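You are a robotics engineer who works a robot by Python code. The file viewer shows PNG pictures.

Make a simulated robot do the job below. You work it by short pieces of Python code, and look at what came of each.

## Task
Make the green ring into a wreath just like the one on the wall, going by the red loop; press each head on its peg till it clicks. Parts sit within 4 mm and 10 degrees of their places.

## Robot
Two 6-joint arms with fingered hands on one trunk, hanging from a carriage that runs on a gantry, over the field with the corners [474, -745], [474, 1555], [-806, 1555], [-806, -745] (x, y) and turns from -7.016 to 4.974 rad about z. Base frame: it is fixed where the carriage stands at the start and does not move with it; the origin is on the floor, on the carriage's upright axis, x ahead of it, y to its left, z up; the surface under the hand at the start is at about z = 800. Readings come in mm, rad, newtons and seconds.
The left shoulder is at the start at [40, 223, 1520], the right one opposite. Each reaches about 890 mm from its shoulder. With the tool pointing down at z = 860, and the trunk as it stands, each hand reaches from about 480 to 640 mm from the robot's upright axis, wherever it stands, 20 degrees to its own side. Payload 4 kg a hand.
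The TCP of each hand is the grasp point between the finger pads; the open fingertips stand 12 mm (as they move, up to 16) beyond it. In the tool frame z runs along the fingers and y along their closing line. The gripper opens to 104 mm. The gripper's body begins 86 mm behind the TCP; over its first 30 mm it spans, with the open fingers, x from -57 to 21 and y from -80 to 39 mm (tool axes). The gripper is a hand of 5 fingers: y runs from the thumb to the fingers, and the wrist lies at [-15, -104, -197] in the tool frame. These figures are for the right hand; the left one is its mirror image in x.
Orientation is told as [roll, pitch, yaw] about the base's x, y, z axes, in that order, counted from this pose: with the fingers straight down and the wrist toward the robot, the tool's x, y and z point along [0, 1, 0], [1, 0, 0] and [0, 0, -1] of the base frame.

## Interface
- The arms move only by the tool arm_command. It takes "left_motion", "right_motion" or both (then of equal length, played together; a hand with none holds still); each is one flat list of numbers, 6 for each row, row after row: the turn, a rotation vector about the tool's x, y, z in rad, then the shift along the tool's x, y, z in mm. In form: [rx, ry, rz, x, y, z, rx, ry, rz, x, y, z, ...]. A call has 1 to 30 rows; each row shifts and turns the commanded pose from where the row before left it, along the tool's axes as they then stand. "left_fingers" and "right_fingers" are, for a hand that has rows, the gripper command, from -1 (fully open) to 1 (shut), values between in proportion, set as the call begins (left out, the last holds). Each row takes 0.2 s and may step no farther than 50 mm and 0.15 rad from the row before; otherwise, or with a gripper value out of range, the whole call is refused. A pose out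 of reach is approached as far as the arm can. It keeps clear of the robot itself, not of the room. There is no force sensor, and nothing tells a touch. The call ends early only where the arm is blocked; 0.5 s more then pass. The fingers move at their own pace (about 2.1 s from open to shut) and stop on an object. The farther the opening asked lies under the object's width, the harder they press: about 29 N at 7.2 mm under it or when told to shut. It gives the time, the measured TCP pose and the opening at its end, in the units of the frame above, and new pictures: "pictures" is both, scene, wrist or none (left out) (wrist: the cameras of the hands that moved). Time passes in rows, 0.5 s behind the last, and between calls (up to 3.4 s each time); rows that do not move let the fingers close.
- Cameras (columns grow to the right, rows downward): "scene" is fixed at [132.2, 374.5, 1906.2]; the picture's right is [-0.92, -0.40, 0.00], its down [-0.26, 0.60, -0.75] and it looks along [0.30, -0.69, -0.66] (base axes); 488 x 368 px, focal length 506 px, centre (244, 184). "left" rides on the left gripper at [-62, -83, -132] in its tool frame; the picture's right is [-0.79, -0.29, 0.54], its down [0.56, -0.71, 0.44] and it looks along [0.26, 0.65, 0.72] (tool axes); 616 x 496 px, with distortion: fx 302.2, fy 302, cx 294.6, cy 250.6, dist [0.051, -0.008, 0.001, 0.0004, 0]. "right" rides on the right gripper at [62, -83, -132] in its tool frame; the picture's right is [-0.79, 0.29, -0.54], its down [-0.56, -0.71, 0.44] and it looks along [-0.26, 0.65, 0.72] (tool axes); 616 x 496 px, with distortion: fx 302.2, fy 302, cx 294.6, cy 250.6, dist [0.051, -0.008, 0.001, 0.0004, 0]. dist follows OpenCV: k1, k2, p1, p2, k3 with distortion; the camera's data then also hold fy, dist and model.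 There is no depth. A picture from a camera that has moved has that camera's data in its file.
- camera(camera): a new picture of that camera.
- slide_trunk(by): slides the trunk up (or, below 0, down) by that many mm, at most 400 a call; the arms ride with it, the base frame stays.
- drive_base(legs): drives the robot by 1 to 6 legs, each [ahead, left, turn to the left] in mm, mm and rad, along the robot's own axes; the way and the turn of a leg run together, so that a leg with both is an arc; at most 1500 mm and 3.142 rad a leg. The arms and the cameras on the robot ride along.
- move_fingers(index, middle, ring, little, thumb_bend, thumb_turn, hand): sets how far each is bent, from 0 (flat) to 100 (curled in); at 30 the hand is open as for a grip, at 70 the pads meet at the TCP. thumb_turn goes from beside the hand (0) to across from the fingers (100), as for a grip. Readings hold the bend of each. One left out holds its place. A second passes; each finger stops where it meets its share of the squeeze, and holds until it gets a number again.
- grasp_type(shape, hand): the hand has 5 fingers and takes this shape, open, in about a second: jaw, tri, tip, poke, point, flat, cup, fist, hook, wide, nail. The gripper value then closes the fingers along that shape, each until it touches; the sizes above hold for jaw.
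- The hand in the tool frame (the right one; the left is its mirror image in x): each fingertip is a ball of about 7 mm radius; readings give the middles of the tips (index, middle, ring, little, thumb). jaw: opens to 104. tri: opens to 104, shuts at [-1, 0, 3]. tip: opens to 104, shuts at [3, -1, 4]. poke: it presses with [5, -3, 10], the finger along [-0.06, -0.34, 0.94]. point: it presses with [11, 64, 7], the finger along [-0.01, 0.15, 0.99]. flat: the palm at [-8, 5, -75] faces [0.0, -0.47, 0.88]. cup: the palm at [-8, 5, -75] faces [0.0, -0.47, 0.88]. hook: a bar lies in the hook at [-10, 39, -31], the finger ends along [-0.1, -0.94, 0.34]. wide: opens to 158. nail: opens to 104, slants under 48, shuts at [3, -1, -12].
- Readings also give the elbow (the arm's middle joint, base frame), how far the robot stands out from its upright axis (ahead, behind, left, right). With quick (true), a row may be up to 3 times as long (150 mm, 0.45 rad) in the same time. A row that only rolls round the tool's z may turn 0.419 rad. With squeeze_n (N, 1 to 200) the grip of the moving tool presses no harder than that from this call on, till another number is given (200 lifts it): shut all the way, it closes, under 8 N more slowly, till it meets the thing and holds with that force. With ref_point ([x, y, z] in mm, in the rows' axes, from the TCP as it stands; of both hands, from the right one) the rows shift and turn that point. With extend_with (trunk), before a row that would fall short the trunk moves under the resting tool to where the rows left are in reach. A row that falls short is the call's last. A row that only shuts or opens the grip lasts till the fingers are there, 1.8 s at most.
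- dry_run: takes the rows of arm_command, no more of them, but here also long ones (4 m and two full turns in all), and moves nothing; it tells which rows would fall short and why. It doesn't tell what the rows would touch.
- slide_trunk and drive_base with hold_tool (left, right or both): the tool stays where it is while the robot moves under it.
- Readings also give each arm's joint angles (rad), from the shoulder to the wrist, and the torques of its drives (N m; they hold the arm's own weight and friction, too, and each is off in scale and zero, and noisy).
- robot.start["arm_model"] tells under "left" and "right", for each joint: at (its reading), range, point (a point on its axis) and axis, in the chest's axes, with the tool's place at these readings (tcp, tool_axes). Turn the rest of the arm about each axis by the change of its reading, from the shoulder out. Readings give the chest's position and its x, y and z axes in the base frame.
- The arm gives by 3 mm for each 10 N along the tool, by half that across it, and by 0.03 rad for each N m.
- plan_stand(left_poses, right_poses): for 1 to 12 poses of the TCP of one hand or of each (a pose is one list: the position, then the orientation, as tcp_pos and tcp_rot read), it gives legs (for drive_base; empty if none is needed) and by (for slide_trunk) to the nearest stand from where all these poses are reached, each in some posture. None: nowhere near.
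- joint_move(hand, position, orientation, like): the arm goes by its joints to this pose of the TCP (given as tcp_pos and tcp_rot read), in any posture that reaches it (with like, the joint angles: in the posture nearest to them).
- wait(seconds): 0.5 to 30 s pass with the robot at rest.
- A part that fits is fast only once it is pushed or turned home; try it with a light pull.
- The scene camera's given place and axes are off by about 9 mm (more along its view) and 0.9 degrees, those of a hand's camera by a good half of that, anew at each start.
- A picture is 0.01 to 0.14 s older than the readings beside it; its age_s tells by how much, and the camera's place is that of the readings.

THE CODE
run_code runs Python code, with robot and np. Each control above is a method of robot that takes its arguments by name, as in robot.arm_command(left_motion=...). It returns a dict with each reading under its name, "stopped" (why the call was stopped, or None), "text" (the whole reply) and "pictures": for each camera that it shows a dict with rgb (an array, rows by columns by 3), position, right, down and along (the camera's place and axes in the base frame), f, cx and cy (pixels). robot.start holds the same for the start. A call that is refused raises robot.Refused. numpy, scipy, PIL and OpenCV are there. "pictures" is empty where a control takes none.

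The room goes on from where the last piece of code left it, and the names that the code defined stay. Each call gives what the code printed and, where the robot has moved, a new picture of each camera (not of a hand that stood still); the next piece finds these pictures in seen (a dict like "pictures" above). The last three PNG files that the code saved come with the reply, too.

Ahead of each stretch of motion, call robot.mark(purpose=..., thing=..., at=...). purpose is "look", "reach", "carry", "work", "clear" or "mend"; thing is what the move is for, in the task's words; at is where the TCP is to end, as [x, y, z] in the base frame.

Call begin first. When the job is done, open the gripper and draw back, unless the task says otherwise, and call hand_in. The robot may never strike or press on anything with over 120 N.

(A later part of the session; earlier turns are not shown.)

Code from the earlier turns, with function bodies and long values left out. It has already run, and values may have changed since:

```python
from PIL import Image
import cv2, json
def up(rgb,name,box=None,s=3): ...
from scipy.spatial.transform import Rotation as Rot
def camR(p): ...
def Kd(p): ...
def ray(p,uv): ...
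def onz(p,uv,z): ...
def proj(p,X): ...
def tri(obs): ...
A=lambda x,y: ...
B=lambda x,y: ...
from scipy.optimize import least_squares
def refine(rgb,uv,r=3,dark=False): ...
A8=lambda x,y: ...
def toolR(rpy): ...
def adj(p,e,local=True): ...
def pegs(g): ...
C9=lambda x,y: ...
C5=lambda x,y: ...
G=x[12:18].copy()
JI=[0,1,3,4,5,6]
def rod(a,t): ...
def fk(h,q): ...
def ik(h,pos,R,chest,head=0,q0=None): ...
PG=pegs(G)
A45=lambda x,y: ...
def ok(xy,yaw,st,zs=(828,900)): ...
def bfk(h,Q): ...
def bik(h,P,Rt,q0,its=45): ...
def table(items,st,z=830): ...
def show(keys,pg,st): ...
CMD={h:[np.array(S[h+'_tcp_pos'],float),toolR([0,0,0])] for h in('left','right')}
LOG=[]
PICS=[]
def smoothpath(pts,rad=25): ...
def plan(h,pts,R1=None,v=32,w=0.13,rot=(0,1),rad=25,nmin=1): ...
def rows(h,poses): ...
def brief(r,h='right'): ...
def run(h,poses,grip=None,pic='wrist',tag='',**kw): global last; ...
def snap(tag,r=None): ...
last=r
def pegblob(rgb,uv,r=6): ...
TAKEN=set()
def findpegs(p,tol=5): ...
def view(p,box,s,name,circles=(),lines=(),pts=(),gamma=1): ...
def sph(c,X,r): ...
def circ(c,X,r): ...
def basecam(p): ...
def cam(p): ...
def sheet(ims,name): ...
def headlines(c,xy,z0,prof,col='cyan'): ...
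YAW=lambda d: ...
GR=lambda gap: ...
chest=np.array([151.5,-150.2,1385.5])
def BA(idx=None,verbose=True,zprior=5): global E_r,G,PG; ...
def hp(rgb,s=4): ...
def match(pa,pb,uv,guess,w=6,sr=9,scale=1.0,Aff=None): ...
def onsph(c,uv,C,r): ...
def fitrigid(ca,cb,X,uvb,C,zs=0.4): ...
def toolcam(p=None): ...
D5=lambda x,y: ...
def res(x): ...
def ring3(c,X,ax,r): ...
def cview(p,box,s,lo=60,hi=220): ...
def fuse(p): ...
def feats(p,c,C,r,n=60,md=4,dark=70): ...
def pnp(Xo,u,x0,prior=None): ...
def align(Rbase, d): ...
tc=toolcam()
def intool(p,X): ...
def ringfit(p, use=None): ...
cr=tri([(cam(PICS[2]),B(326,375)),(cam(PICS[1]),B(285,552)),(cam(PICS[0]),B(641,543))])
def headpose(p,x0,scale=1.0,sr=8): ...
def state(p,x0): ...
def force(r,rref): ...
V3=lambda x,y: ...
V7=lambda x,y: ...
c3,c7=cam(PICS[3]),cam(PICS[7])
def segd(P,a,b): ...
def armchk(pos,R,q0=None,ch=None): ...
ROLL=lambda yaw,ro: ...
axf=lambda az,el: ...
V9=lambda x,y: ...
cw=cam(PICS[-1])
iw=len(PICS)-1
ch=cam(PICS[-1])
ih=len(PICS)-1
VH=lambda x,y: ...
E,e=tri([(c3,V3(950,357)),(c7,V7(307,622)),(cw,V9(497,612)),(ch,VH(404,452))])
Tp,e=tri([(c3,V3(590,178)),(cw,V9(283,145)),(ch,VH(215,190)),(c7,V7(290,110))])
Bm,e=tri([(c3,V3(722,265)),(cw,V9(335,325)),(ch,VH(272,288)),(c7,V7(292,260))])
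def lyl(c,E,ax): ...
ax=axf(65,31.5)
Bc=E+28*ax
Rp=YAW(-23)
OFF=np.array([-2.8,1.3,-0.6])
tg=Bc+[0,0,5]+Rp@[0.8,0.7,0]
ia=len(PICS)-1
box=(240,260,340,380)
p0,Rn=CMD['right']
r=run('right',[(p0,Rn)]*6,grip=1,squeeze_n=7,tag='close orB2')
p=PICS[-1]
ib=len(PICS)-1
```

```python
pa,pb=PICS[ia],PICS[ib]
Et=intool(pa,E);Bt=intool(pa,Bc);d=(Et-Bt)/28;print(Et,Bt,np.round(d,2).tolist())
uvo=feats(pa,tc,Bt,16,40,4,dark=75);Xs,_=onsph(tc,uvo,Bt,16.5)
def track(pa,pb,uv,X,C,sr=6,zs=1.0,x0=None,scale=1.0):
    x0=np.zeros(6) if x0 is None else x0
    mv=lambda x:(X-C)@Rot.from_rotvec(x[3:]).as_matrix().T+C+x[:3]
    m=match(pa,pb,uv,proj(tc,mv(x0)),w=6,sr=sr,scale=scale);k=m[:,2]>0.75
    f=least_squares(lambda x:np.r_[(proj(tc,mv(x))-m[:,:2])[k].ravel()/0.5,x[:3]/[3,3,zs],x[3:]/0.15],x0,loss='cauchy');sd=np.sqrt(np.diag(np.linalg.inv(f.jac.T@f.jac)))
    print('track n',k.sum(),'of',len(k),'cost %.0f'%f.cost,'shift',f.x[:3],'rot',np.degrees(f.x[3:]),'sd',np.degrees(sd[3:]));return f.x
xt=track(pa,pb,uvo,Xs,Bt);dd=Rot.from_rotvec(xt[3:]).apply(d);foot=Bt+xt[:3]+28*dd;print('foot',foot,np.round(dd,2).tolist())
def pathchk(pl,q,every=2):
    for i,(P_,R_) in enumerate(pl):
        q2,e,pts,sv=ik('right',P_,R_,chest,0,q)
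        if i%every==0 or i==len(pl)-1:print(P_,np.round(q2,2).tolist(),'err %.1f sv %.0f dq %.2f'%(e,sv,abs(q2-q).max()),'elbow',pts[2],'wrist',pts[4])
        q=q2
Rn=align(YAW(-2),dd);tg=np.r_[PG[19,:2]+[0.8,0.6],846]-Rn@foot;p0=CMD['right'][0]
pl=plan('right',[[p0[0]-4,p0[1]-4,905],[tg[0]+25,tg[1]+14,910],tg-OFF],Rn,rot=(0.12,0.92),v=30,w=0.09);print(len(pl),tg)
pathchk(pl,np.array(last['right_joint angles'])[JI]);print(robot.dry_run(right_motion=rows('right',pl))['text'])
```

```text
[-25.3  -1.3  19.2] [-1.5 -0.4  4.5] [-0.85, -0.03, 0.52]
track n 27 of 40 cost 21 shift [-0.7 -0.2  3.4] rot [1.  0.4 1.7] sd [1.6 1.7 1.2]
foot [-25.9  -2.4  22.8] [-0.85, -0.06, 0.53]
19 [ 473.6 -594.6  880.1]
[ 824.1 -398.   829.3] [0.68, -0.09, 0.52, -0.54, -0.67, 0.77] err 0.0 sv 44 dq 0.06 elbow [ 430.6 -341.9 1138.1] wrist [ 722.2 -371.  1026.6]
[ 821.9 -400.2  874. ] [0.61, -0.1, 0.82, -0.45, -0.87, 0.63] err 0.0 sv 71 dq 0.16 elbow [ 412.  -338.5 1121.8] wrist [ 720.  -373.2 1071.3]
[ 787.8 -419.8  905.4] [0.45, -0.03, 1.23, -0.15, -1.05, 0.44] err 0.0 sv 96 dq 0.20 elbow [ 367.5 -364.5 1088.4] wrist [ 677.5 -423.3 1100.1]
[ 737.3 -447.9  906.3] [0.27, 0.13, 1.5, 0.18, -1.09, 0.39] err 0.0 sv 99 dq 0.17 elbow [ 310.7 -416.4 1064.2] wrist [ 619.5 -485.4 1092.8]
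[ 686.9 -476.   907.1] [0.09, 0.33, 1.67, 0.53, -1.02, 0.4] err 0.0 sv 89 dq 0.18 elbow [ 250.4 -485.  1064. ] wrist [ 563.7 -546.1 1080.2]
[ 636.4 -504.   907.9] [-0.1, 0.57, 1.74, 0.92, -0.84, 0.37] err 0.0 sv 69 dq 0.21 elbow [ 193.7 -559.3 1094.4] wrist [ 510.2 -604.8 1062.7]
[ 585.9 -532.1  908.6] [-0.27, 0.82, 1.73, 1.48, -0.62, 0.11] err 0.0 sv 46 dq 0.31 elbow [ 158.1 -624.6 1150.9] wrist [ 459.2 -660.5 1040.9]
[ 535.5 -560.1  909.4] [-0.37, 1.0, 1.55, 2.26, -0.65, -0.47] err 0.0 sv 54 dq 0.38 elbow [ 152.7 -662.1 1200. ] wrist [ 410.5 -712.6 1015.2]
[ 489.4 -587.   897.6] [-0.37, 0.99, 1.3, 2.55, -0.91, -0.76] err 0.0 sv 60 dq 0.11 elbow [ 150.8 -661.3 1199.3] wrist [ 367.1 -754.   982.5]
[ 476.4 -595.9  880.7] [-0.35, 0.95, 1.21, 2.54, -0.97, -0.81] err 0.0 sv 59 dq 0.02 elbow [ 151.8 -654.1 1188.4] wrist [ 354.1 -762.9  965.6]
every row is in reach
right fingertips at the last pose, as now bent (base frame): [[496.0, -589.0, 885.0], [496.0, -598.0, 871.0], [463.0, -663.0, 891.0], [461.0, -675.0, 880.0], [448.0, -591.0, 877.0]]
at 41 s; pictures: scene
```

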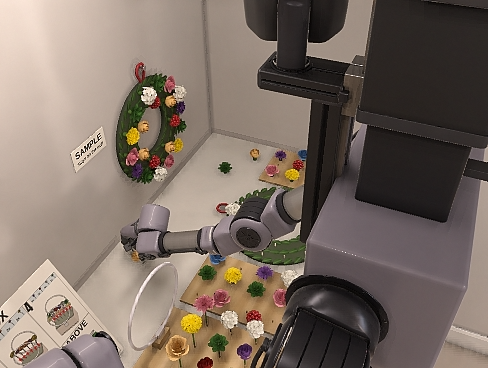

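```python
def rob(e):return e*np.sqrt(np.log1p(e*e)/np.maximum(e*e,1e-12))
def track(pa,pb,uv,X,C,sr=6,zs=0.4,x0=None,scale=1.0,v=True):
    x0=np.zeros(6) if x0 is None else x0
    mv=lambda x:(X-C)@Rot.from_rotvec(x[3:]).as_matrix().T+C+x[:3]
    m=match(pa,pb,uv,proj(tc,mv(x0)),w=6,sr=sr,scale=scale);k=m[:,2]>0.75
    f=least_squares(lambda x:np.r_[rob((proj(tc,mv(x))-m[:,:2])[k].ravel()/0.5),(x[:3]-x0[:3])/[4,4,zs],x[3:]/0.15],x0);sd=np.sqrt(np.diag(np.linalg.inv(f.jac.T@f.jac)))
    if v:print('track n',k.sum(),'of',len(k),'cost %.0f'%f.cost,'shift',f.x[:3],'rot',np.degrees(f.x[3:]),'sd',np.degrees(sd[3:]))
    return f.x
xt=track(pa,pb,uvo,Xs,Bt);dd=Rot.from_rotvec(xt[3:]).apply(d);foot=Bt+xt[:3]+28*dd;print('foot',foot,np.round(dd,2).tolist())
Rn=align(YAW(-2),dd);tg=np.r_[PG[19,:2]+[0.8,0.6],840]-Rn@foot;OFF=np.array([-1.2,0.8,0])
robot.mark(purpose='carry',thing='orange head',at=[float(tg[0]),float(tg[1]),float(tg[2]-24)])
pl=plan('right',[[p0[0]-4,p0[1]-4,905],[tg[0]+22,tg[1]+12,905],tg-OFF],Rn,rot=(0.12,0.92),v=26,w=0.08);print(len(pl))
r=run('right',pl,tag='hov p19');p=PICS[-1];fuse(p);print(r['right_fingertips'],r['right_joint angles'],findpegs(p,8))
x2=track(pa,p,uvo,Xs,Bt,x0=xt,zs=1)
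c=cam(p);view(p,(200,230,400,430),5,'a.png',pts=[(q,'red') for q in proj(c,PG)],lines=[(ring3(tc,foot-s*dd,dd,6),'cyan') for s in(0,12)])
```

```text
track n 27 of 40 cost 23 shift [ 0.2 -2.   0.2] rot [ 0.6 -1.   2.4] sd [1.2 1.2 1. ]
foot [-25.3  -4.4  18.9] [-0.86, -0.07, 0.51]
21
t 45.7 stop None tcp [ 474.4 -591.4  871.3] meas-cmd [-2.5  2.  -0.3] drot(deg) [-0.2 -0.2 -0.1] gap 31.2
[[7.4, 20.6, 3.6], [-10.2, 19.2, 4.2], [-26.9, -4.1, -65.4], [-43.1, -7.1, -71.4], [-0.4, -27.0, 3.2]] [-0.312, 0.911, 0.0, 1.159, 2.519, -1.016, -0.827] {10: [-5.0, 0.2]}
track n 14 of 40 cost 13 shift [ 3.4 -1.5  0.3] rot [-1.6  5.8 -6.9] sd [2.5 2.2 1.7]
at 46 s; pictures: scene, right, a.png
```

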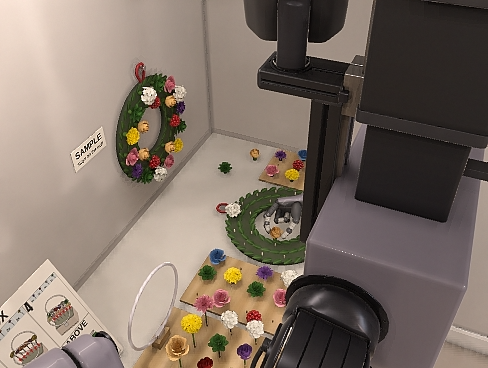

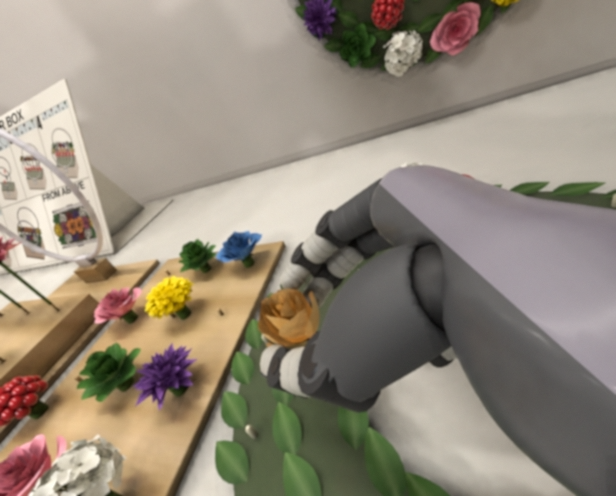

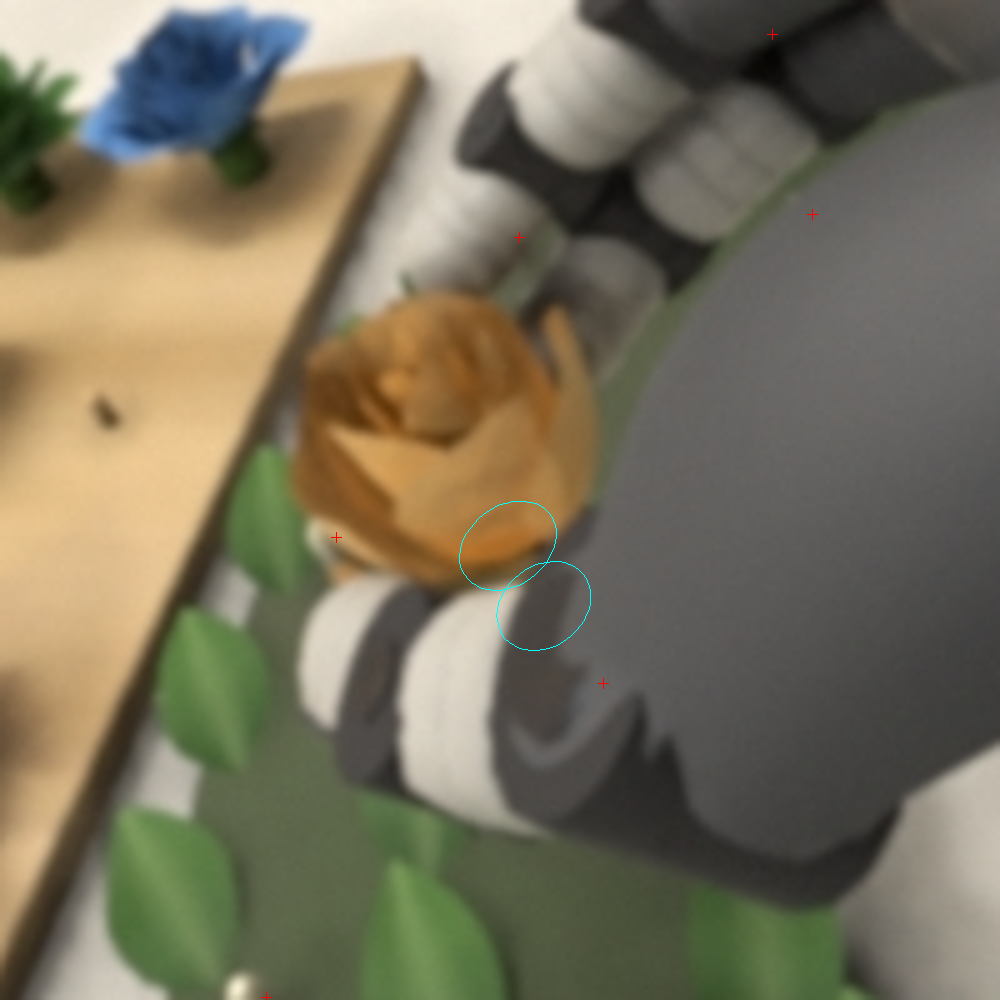

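```python
pc=PICS[-1];box=(250,275,330,360)
def norm(p,box,s,**k):
    a=p['rgb'].astype(float);g=a[...,0]-0.0*a[...,2];g=np.log(g+5);g=g-cv2.GaussianBlur(g,(0,0),5);q=dict(p,rgb=np.repeat(np.clip(128+g*700,0,255).astype(np.uint8)[...,None],3,2));return view(q,box,s,None,**k)
sheet([norm(pa,box,6.5),norm(pb,box,6.5),norm(pc,box,6.5)],'a.png')
sheet([view(pa,box,6.5,None),view(pb,box,6.5,None),view(pc,box,6.5,None)],'b.png')
def ortho(p,x0,y0,w,h,z=818,s=3):
    xs=x0+w-(np.arange(int(w*s))+.5)/s;ys=y0+h-(np.arange(int(h*s))+.5)/s
    X,Y=np.meshgrid(xs,ys,indexing='ij');P=np.c_[X.ravel(),Y.ravel(),np.full(X.size,z)];c=cam(p);u=proj(c,P).astype(np.float32);u[(P-c['position'])@c['along']<30]=-9
    return cv2.remap(p['rgb'],u[:,0].reshape(X.shape),u[:,1].reshape(X.shape),cv2.INTER_CUBIC)
sheet([Image.fromarray(ortho(q,380,-660,160,160)) for q in(PICS[1],PICS[2],pc)],'c.png')
```

```text
at 46 s; pictures: a.png, b.png, c.png
```

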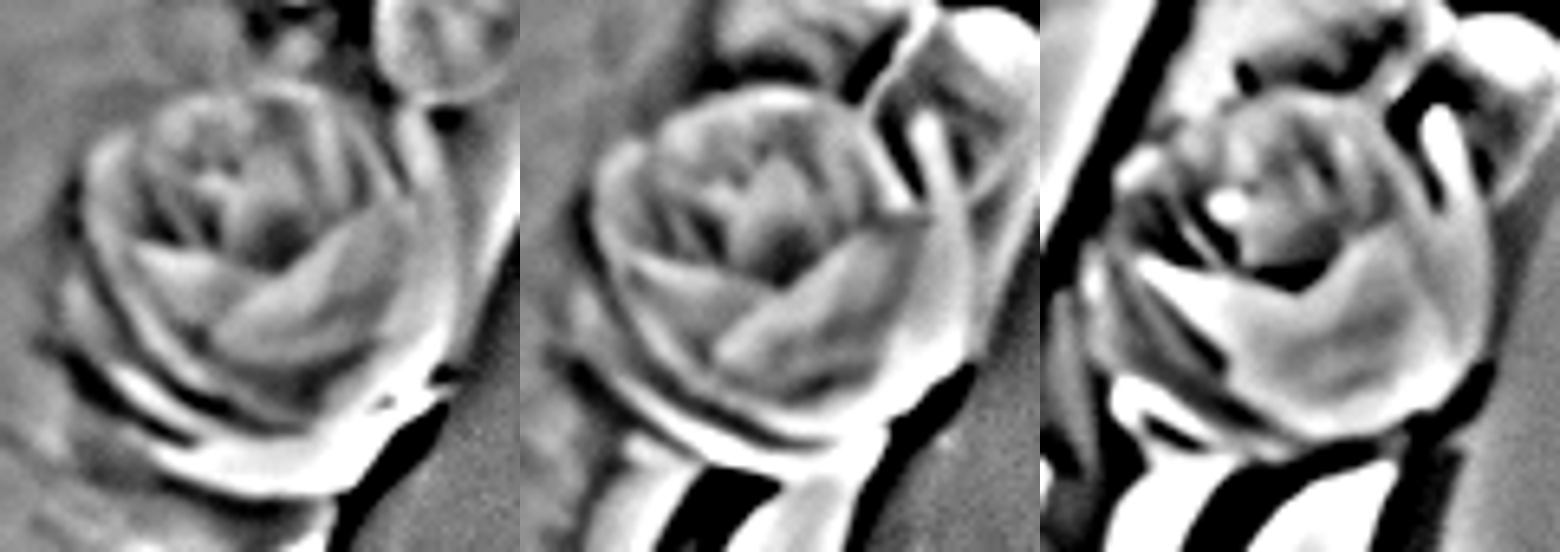

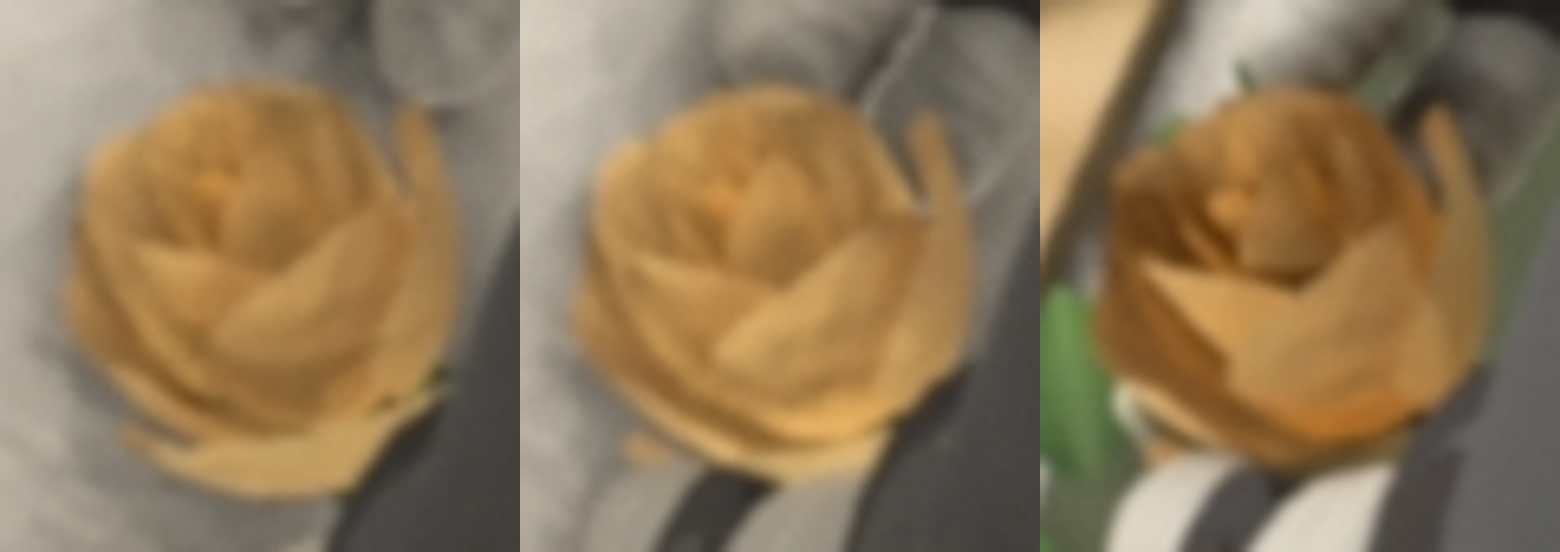

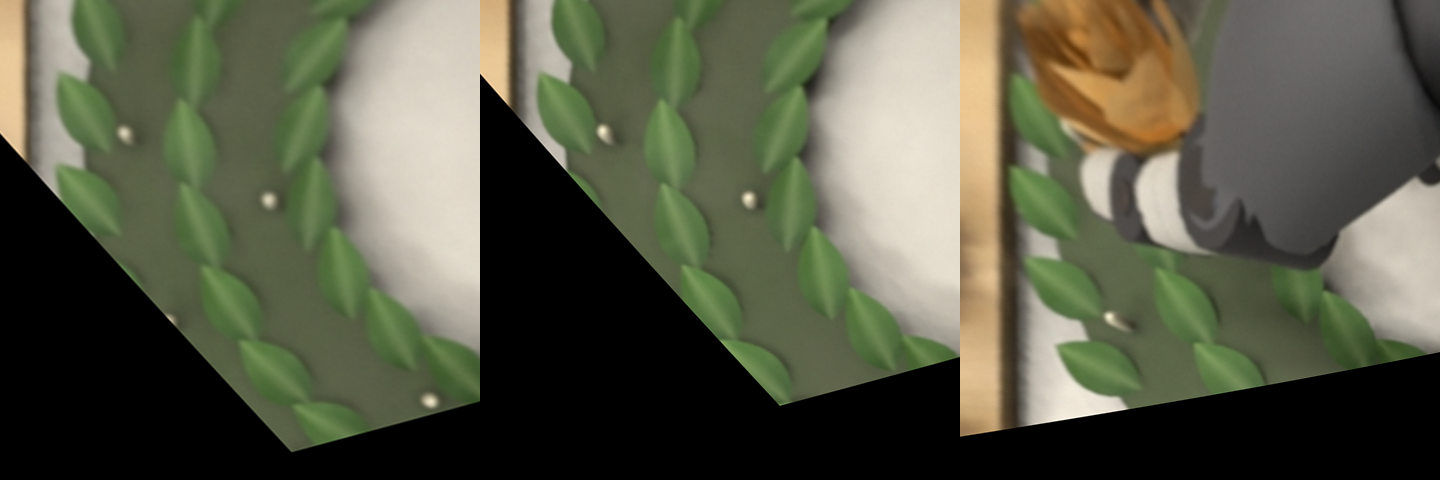

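```python
def greenness(o):
    o=o.astype(np.float32)+6;return np.log(o[...,1])-0.5*np.log(o[...,0])-0.5*np.log(o[...,2])+0.15*np.log(o[...,1])
def leafshift(pref,p,x0,y0,w,h,z=817.5,s=2):
    a=greenness(ortho(pref,x0,y0,w,h,z,s));b=greenness(ortho(p,x0,y0,w,h,z,s));oa=ortho(pref,x0,y0,w,h,z,s);out=[];W=11*s;SR=6*s
    for i in range(W+SR,a.shape[0]-W-SR,8*s):
        for j in range(W+SR,a.shape[1]-W-SR,8*s):
            X=np.array([x0+w-(i+.5)/s,y0+h-(j+.5)/s]);rr=np.linalg.norm(X-G[:2])
            if not 92<rr<152 or oa[i-W:i+W+1,j-W:j+W+1].max(2).min()<10:continue
            t=a[i-W:i+W+1,j-W:j+W+1]
            if t.std()<0.05:continue
            cc=cv2.matchTemplate(b[i-W-SR:i+W+SR+1,j-W-SR:j+W+SR+1],t,cv2.TM_CCOEFF_NORMED);u,v=np.unravel_index(cc.argmax(),cc.shape)
            if cc[u,v]>0.88 and 0<u<2*SR and 0<v<2*SR:
                f=lambda m,z_,p_:0.5*(m-p_)/(m-2*z_+p_)
                out.append([*X,-(u-SR+f(cc[u-1,v],cc[u,v],cc[u+1,v]))/s,-(v-SR+f(cc[u,v-1],cc[u,v],cc[u,v+1]))/s,cc[u,v]])
    return np.array(out)
for j in(0,1,2):
    o=leafshift(PICS[j],pc,370,-680,170,180);print(j,len(o),np.median(o[:,2:4],0),o[:,2:4].std(0)) if len(o) else None
print(leafshift(PICS[0],pc,370,-680,170,180))
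print('corner',proj(cam(pc),cr[0]),'seen',(200+418/5-.5,230+60/5-.5))
```

```text
0 40 [-0.5  1.1] [1.2 0.8]
1 19 [-0.9  2. ] [1.2 0.9]
2 10 [-0.9  1.9] [1.8 1.3]
[[ 490.8 -533.2   -1.3    0.9    0.9]
 [ 482.8 -541.2   -0.9    1.4    0.9]
 [ 482.8 -573.2    0.2   -2.     0.9]
 [ 474.8 -541.2   -0.3    1.4    0.9]
 [ 466.8 -541.2   -0.2    1.2    0.9]
 [ 458.8 -541.2   -1.3    0.3    0.9]
 [ 450.8 -541.2   -2.    -0.4    0.9]
 [ 450.8 -549.2   -3.2   -0.3    0.9]
 [ 450.8 -557.2   -4.6    0.2    0.9]
 [ 442.8 -549.2    0.1    1.3    0.9]
 [ 442.8 -557.2    0.3    1.1    0.9]
 [ 442.8 -565.2    0.9    1.9    1. ]
 [ 442.8 -573.2    0.3    1.9    0.9]
 [ 442.8 -581.2   -0.9    1.     0.9]
 [ 442.8 -589.2   -1.9    1.     1. ]
 [ 442.8 -597.2   -2.7    0.5    0.9]
 [ 442.8 -605.2   -3.7    0.6    0.9]
 [ 434.8 -549.2   -1.     0.2    0.9]
 [ 434.8 -557.2   -0.9    0.8    0.9]
 [ 434.8 -565.2   -0.     1.6    1. ]
 [ 434.8 -573.2   -0.2    1.7    1. ]
 [ 434.8 -581.2   -0.8    0.9    0.9]
 [ 434.8 -589.2   -1.     1.3    1. ]
 [ 434.8 -597.2   -1.5    0.5    0.9]
 [ 434.8 -605.2   -0.5    1.     1. ]
 [ 434.8 -613.2   -0.2    1.2    0.9]
 [ 426.8 -549.2   -1.     0.2    0.9]
 [ 426.8 -557.2   -0.6    1.1    1. ]
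 [ 426.8 -565.2   -0.3    0.9    1. ]
 [ 426.8 -573.2    0.1    1.5    1. ]
 [ 426.8 -581.2   -0.4    1.4    1. ]
 [ 426.8 -589.2   -1.1    1.2    1. ]
 [ 426.8 -597.2   -0.9    1.4    1. ]
 [ 426.8 -605.2   -0.1    2.1    0.9]
 [ 426.8 -613.2    0.6    0.9    0.9]
 [ 426.8 -621.2    1.2    2.3    0.9]
 [ 418.8 -557.2    0.1    1.1    0.9]
 [ 418.8 -565.2   -0.2    1.2    0.9]
 [ 418.8 -573.2    0.7    1.8    1. ]
 [ 418.8 -581.2    1.7    3.3    0.9]]
corner [[285.1 242. ]] seen (283.1, 241.5)
at 46 s; pictures: none, as the robot has not moved
```

```python
foot=np.array([-25.5,-3.0,18.0]);dd2=(foot-(Bt+[0.3,-2.0,0.2]));dd2/=np.linalg.norm(dd2)
p0,Ra=CMD['right'];pk=intool(pc,PG[19]+[-0.7,2.0,0]);dl=Ra@(pk-foot);print(dl,Ra@dd2)
robot.mark(purpose='work',thing='orange head, press on its peg',at=[float(a) for a in pc['T']+dl-[0,0,5]])
poses=[(p0+[dl[0]*a,dl[1]*a,b],Ra) for a,b in[(0.6,-3),(1,-8),(1,-13),(1,-17),(1,dl[2]-3.5)]]
r=run('right',poses,tag='on p19');p=PICS[-1];fuse(p);print(r['right_fingertips'],force(r,LOG[-2][1]))
o=leafshift(pc,p,370,-680,170,180);print(len(o),np.median(o[:,2:4],0)) if len(o) else None
x2=track(pc,p,feats(pc,tc,Bt+[0.5,-2,0],16,40,4,dark=60),onsph(tc,feats(pc,tc,Bt+[0.5,-2,0],16,40,4,dark=60),Bt+[0.5,-2,0],16.5)[0],Bt,zs=1)
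sheet([view(pc,box,6.5,None),view(p,box,6.5,None)],'a.png');view(seen['scene'],(245,185,315,260),12,'b.png')
```

```text
[ -1.4   1.7 -18.1] [ 0. -0. -1.]
t 47.0 stop None tcp [ 474.1 -590.2  849. ] meas-cmd [-1.3  1.5 -1.1] drot(deg) [-0.1 -0.2 -0.1] gap 29.1
[[7.4, 20.6, 3.6], [-10.6, 18.7, 3.8], [-26.9, -4.1, -65.4], [-43.1, -7.1, -71.4], [1.3, -27.0, 3.4]] [-0.8 -0.5  0.4]
25 [ 0.7 -0.9]
track n 37 of 40 cost 18 shift [0.8 0.  0.4] rot [-1.5 -0.2  1.2] sd [1.  1.  0.7]
at 47 s; pictures: scene, right, a.png, b.png
```

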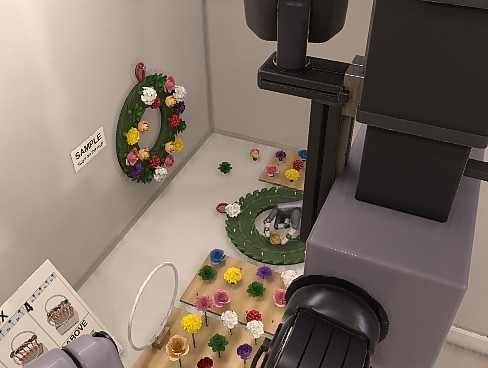

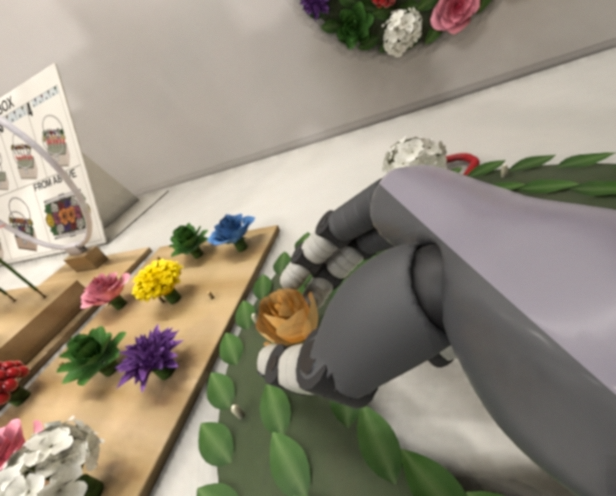

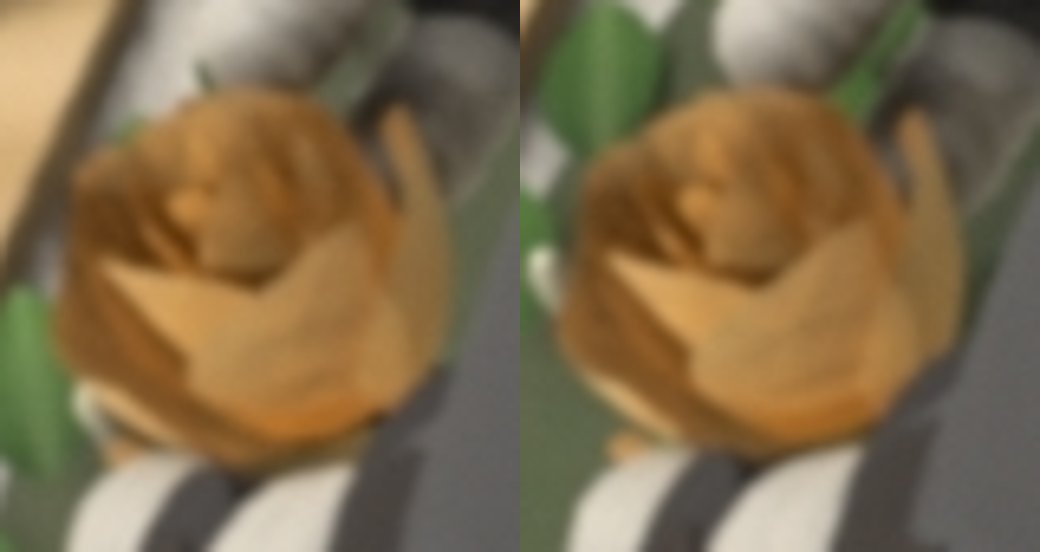

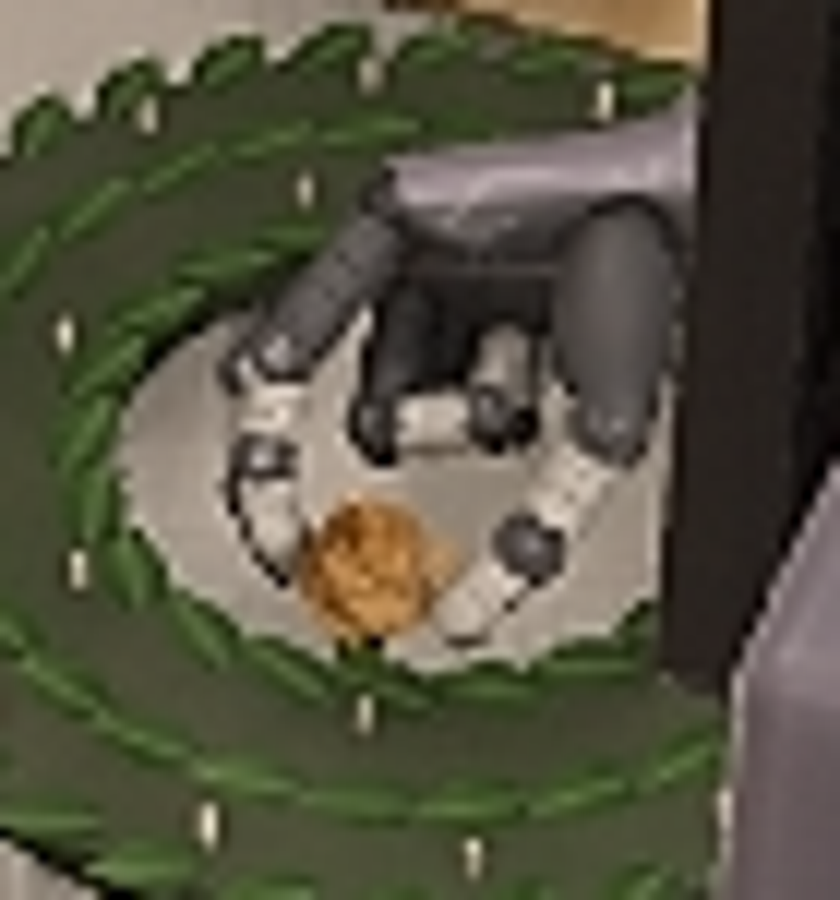

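```python
p0,Ra=CMD['right'];pon=p
def inhand(pa,p,C,r_,dark=60,**k):
    u=feats(pa,tc,C,r_,40,4,dark=dark);return track(pa,p,u,onsph(tc,u,C,r_)[0],C,zs=1.5,**k)
r=run('right',[(p0+[0,0,-z],Ra) for z in(3,5.5,7)],tag='press p19');p=PICS[-1];fuse(p);print(r['right_fingertips'],force(r,LOG[-3][1]),p['T']-pon['T'])
inhand(pon,p,Bt+[1.3,-2,0.4],16)
sheet([view(pon,box,6.5,None),view(p,box,6.5,None)],'a.png');view(robot.camera(camera='scene')['pictures']['scene'],(245,195,315,265),12,'b.png')
```

```text
t 47.9 stop None tcp [ 474.8 -592.4  843.5] meas-cmd [-0.6 -0.7  0.4] drot(deg) [-0.1 -0.2 -0. ] gap 29.8
[[7.5, 22.8, 4.3], [-10.6, 18.7, 3.8], [-26.9, -4.1, -65.4], [-43.1, -7.1, -71.4], [2.0, -26.7, 3.1]] [-0.8 -0.8  6. ] [ 0.1 -2.3 -4.6]
track n 40 of 40 cost 18 shift [ 0.9  0.  -0.7] rot [1.  1.1 2.5] sd [0.9 0.8 0.5]
at 48 s; pictures: scene, right, a.png, b.png
```

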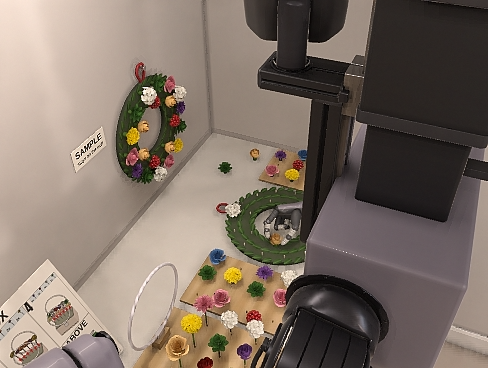

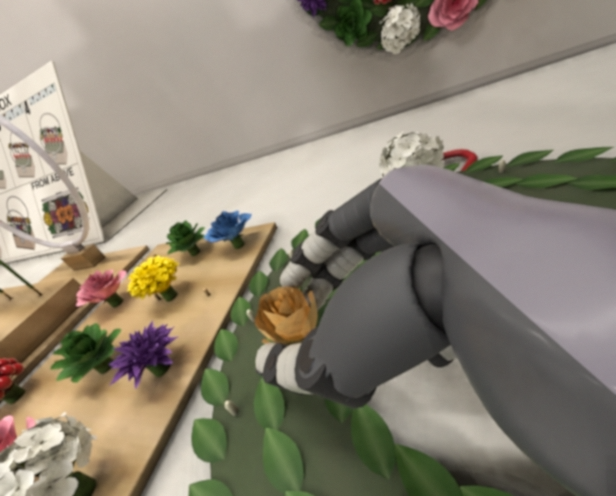

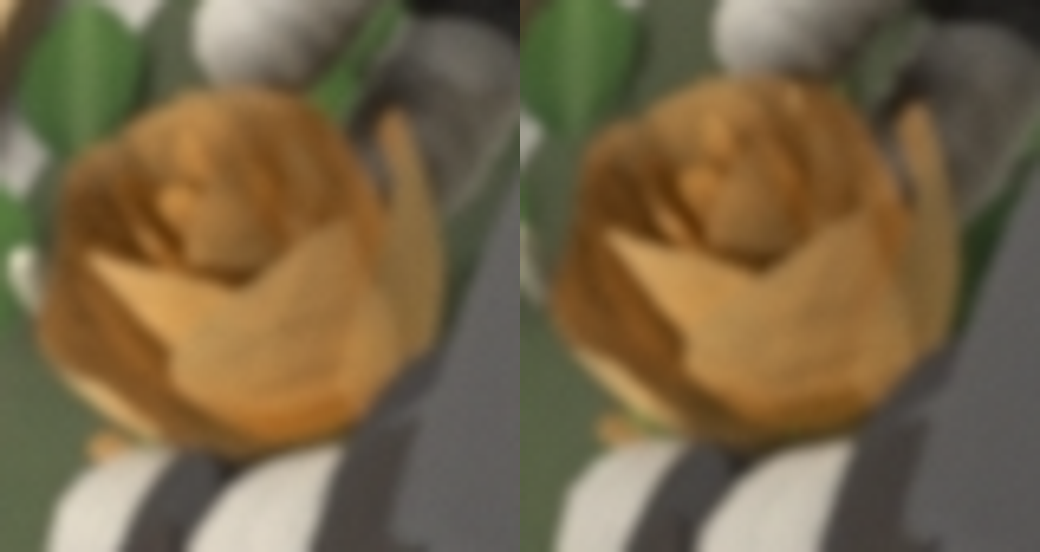

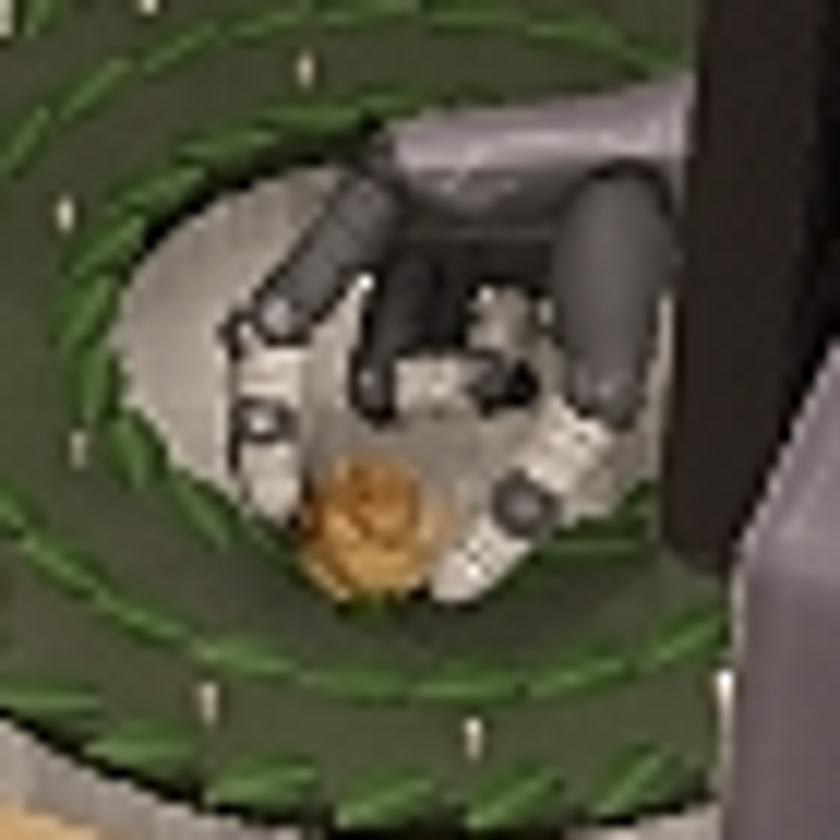

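```python
robot.mark(purpose='work',thing='orange head, light pull',at=[474,-591,851])
ppr=p
r=run('right',[(p0+[0,0,z],Ra) for z in(-2,2.5)],tag='pull p19');p=PICS[-1];fuse(p);print(r['right_fingertips'],force(r,LOG[-4][1]),p['T']-ppr['T'])
U=np.array([(272,226),(228,228),(152,277),(215,385),(232,408),(268,405),(285,462),(378,445),(412,148),(285,315)],float)
m=match(ppr,p,U,U,w=9,sr=14)
for n_,u,x2 in zip('corner blue yellow leaf peg leaf leaf leaf white head'.split(),U,m):print(n_,x2[:2]-u,'%.2f'%x2[2],'| per mm rise',proj(cam(ppr),onz(cam(ppr),u,820)[0]-[0,0,1])[0]-u)
```

```text
t 48.8 stop None tcp [ 474.6 -590.5  850.9] meas-cmd [-0.8  1.2 -1.7] drot(deg) [ 0.1  0.2 -0. ] gap 29.4
[[7.5, 22.8, 4.3], [-10.6, 18.7, 3.8], [-26.9, -4.1, -65.4], [-43.1, -7.1, -71.4], [-0.5, -26.1, 3.0]] [-0.3 -0.5 -2.5] [-0.3  1.8  7.2]
corner [3.4 4.2] 0.97 | per mm rise [0.4 0.8]
blue [4.1 4.3] 0.96 | per mm rise [0.4 0.7]
yellow [6.1 4.7] 0.94 | per mm rise [0.6 0.7]
leaf [1.1 1.1] 0.90 | per mm rise [0.9 0.9]
peg [0.9 0.7] 0.98 | per mm rise [0.9 0.9]
leaf [0.9 1.2] 0.99 | per mm rise [0.8 1. ]
leaf [ 1. -1.] 0.98 | per mm rise [0.9 0.9]
leaf [1.2 0.6] 0.98 | per mm rise [0.6 1.1]
white [-1.2  1.5] 0.94 | per mm rise [0.1 0.9]
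head [2.  1.8] 0.99 | per mm rise [0.6 1. ]
at 49 s; pictures: scene, right
```

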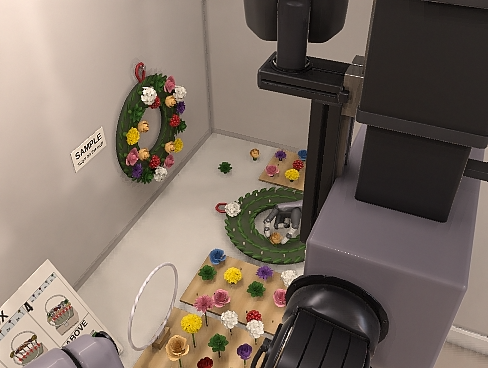

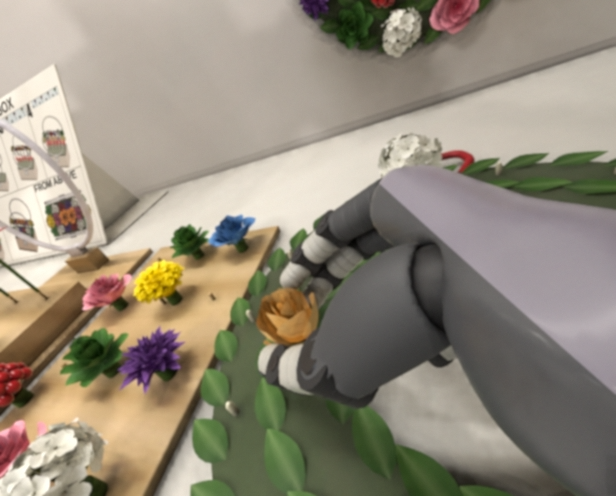

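```python
TAKEN.add(19)
up(pc['rgb'],'a.png',(0,215,290,496),5)
up(PICS[-1]['rgb'],'b.png',(0,205,290,496),5)
ic=[i for i,q in enumerate(PICS) if q is pc][0];print(ic,len(PICS))
```

```text
19 23
at 49 s; pictures: a.png, b.png
```

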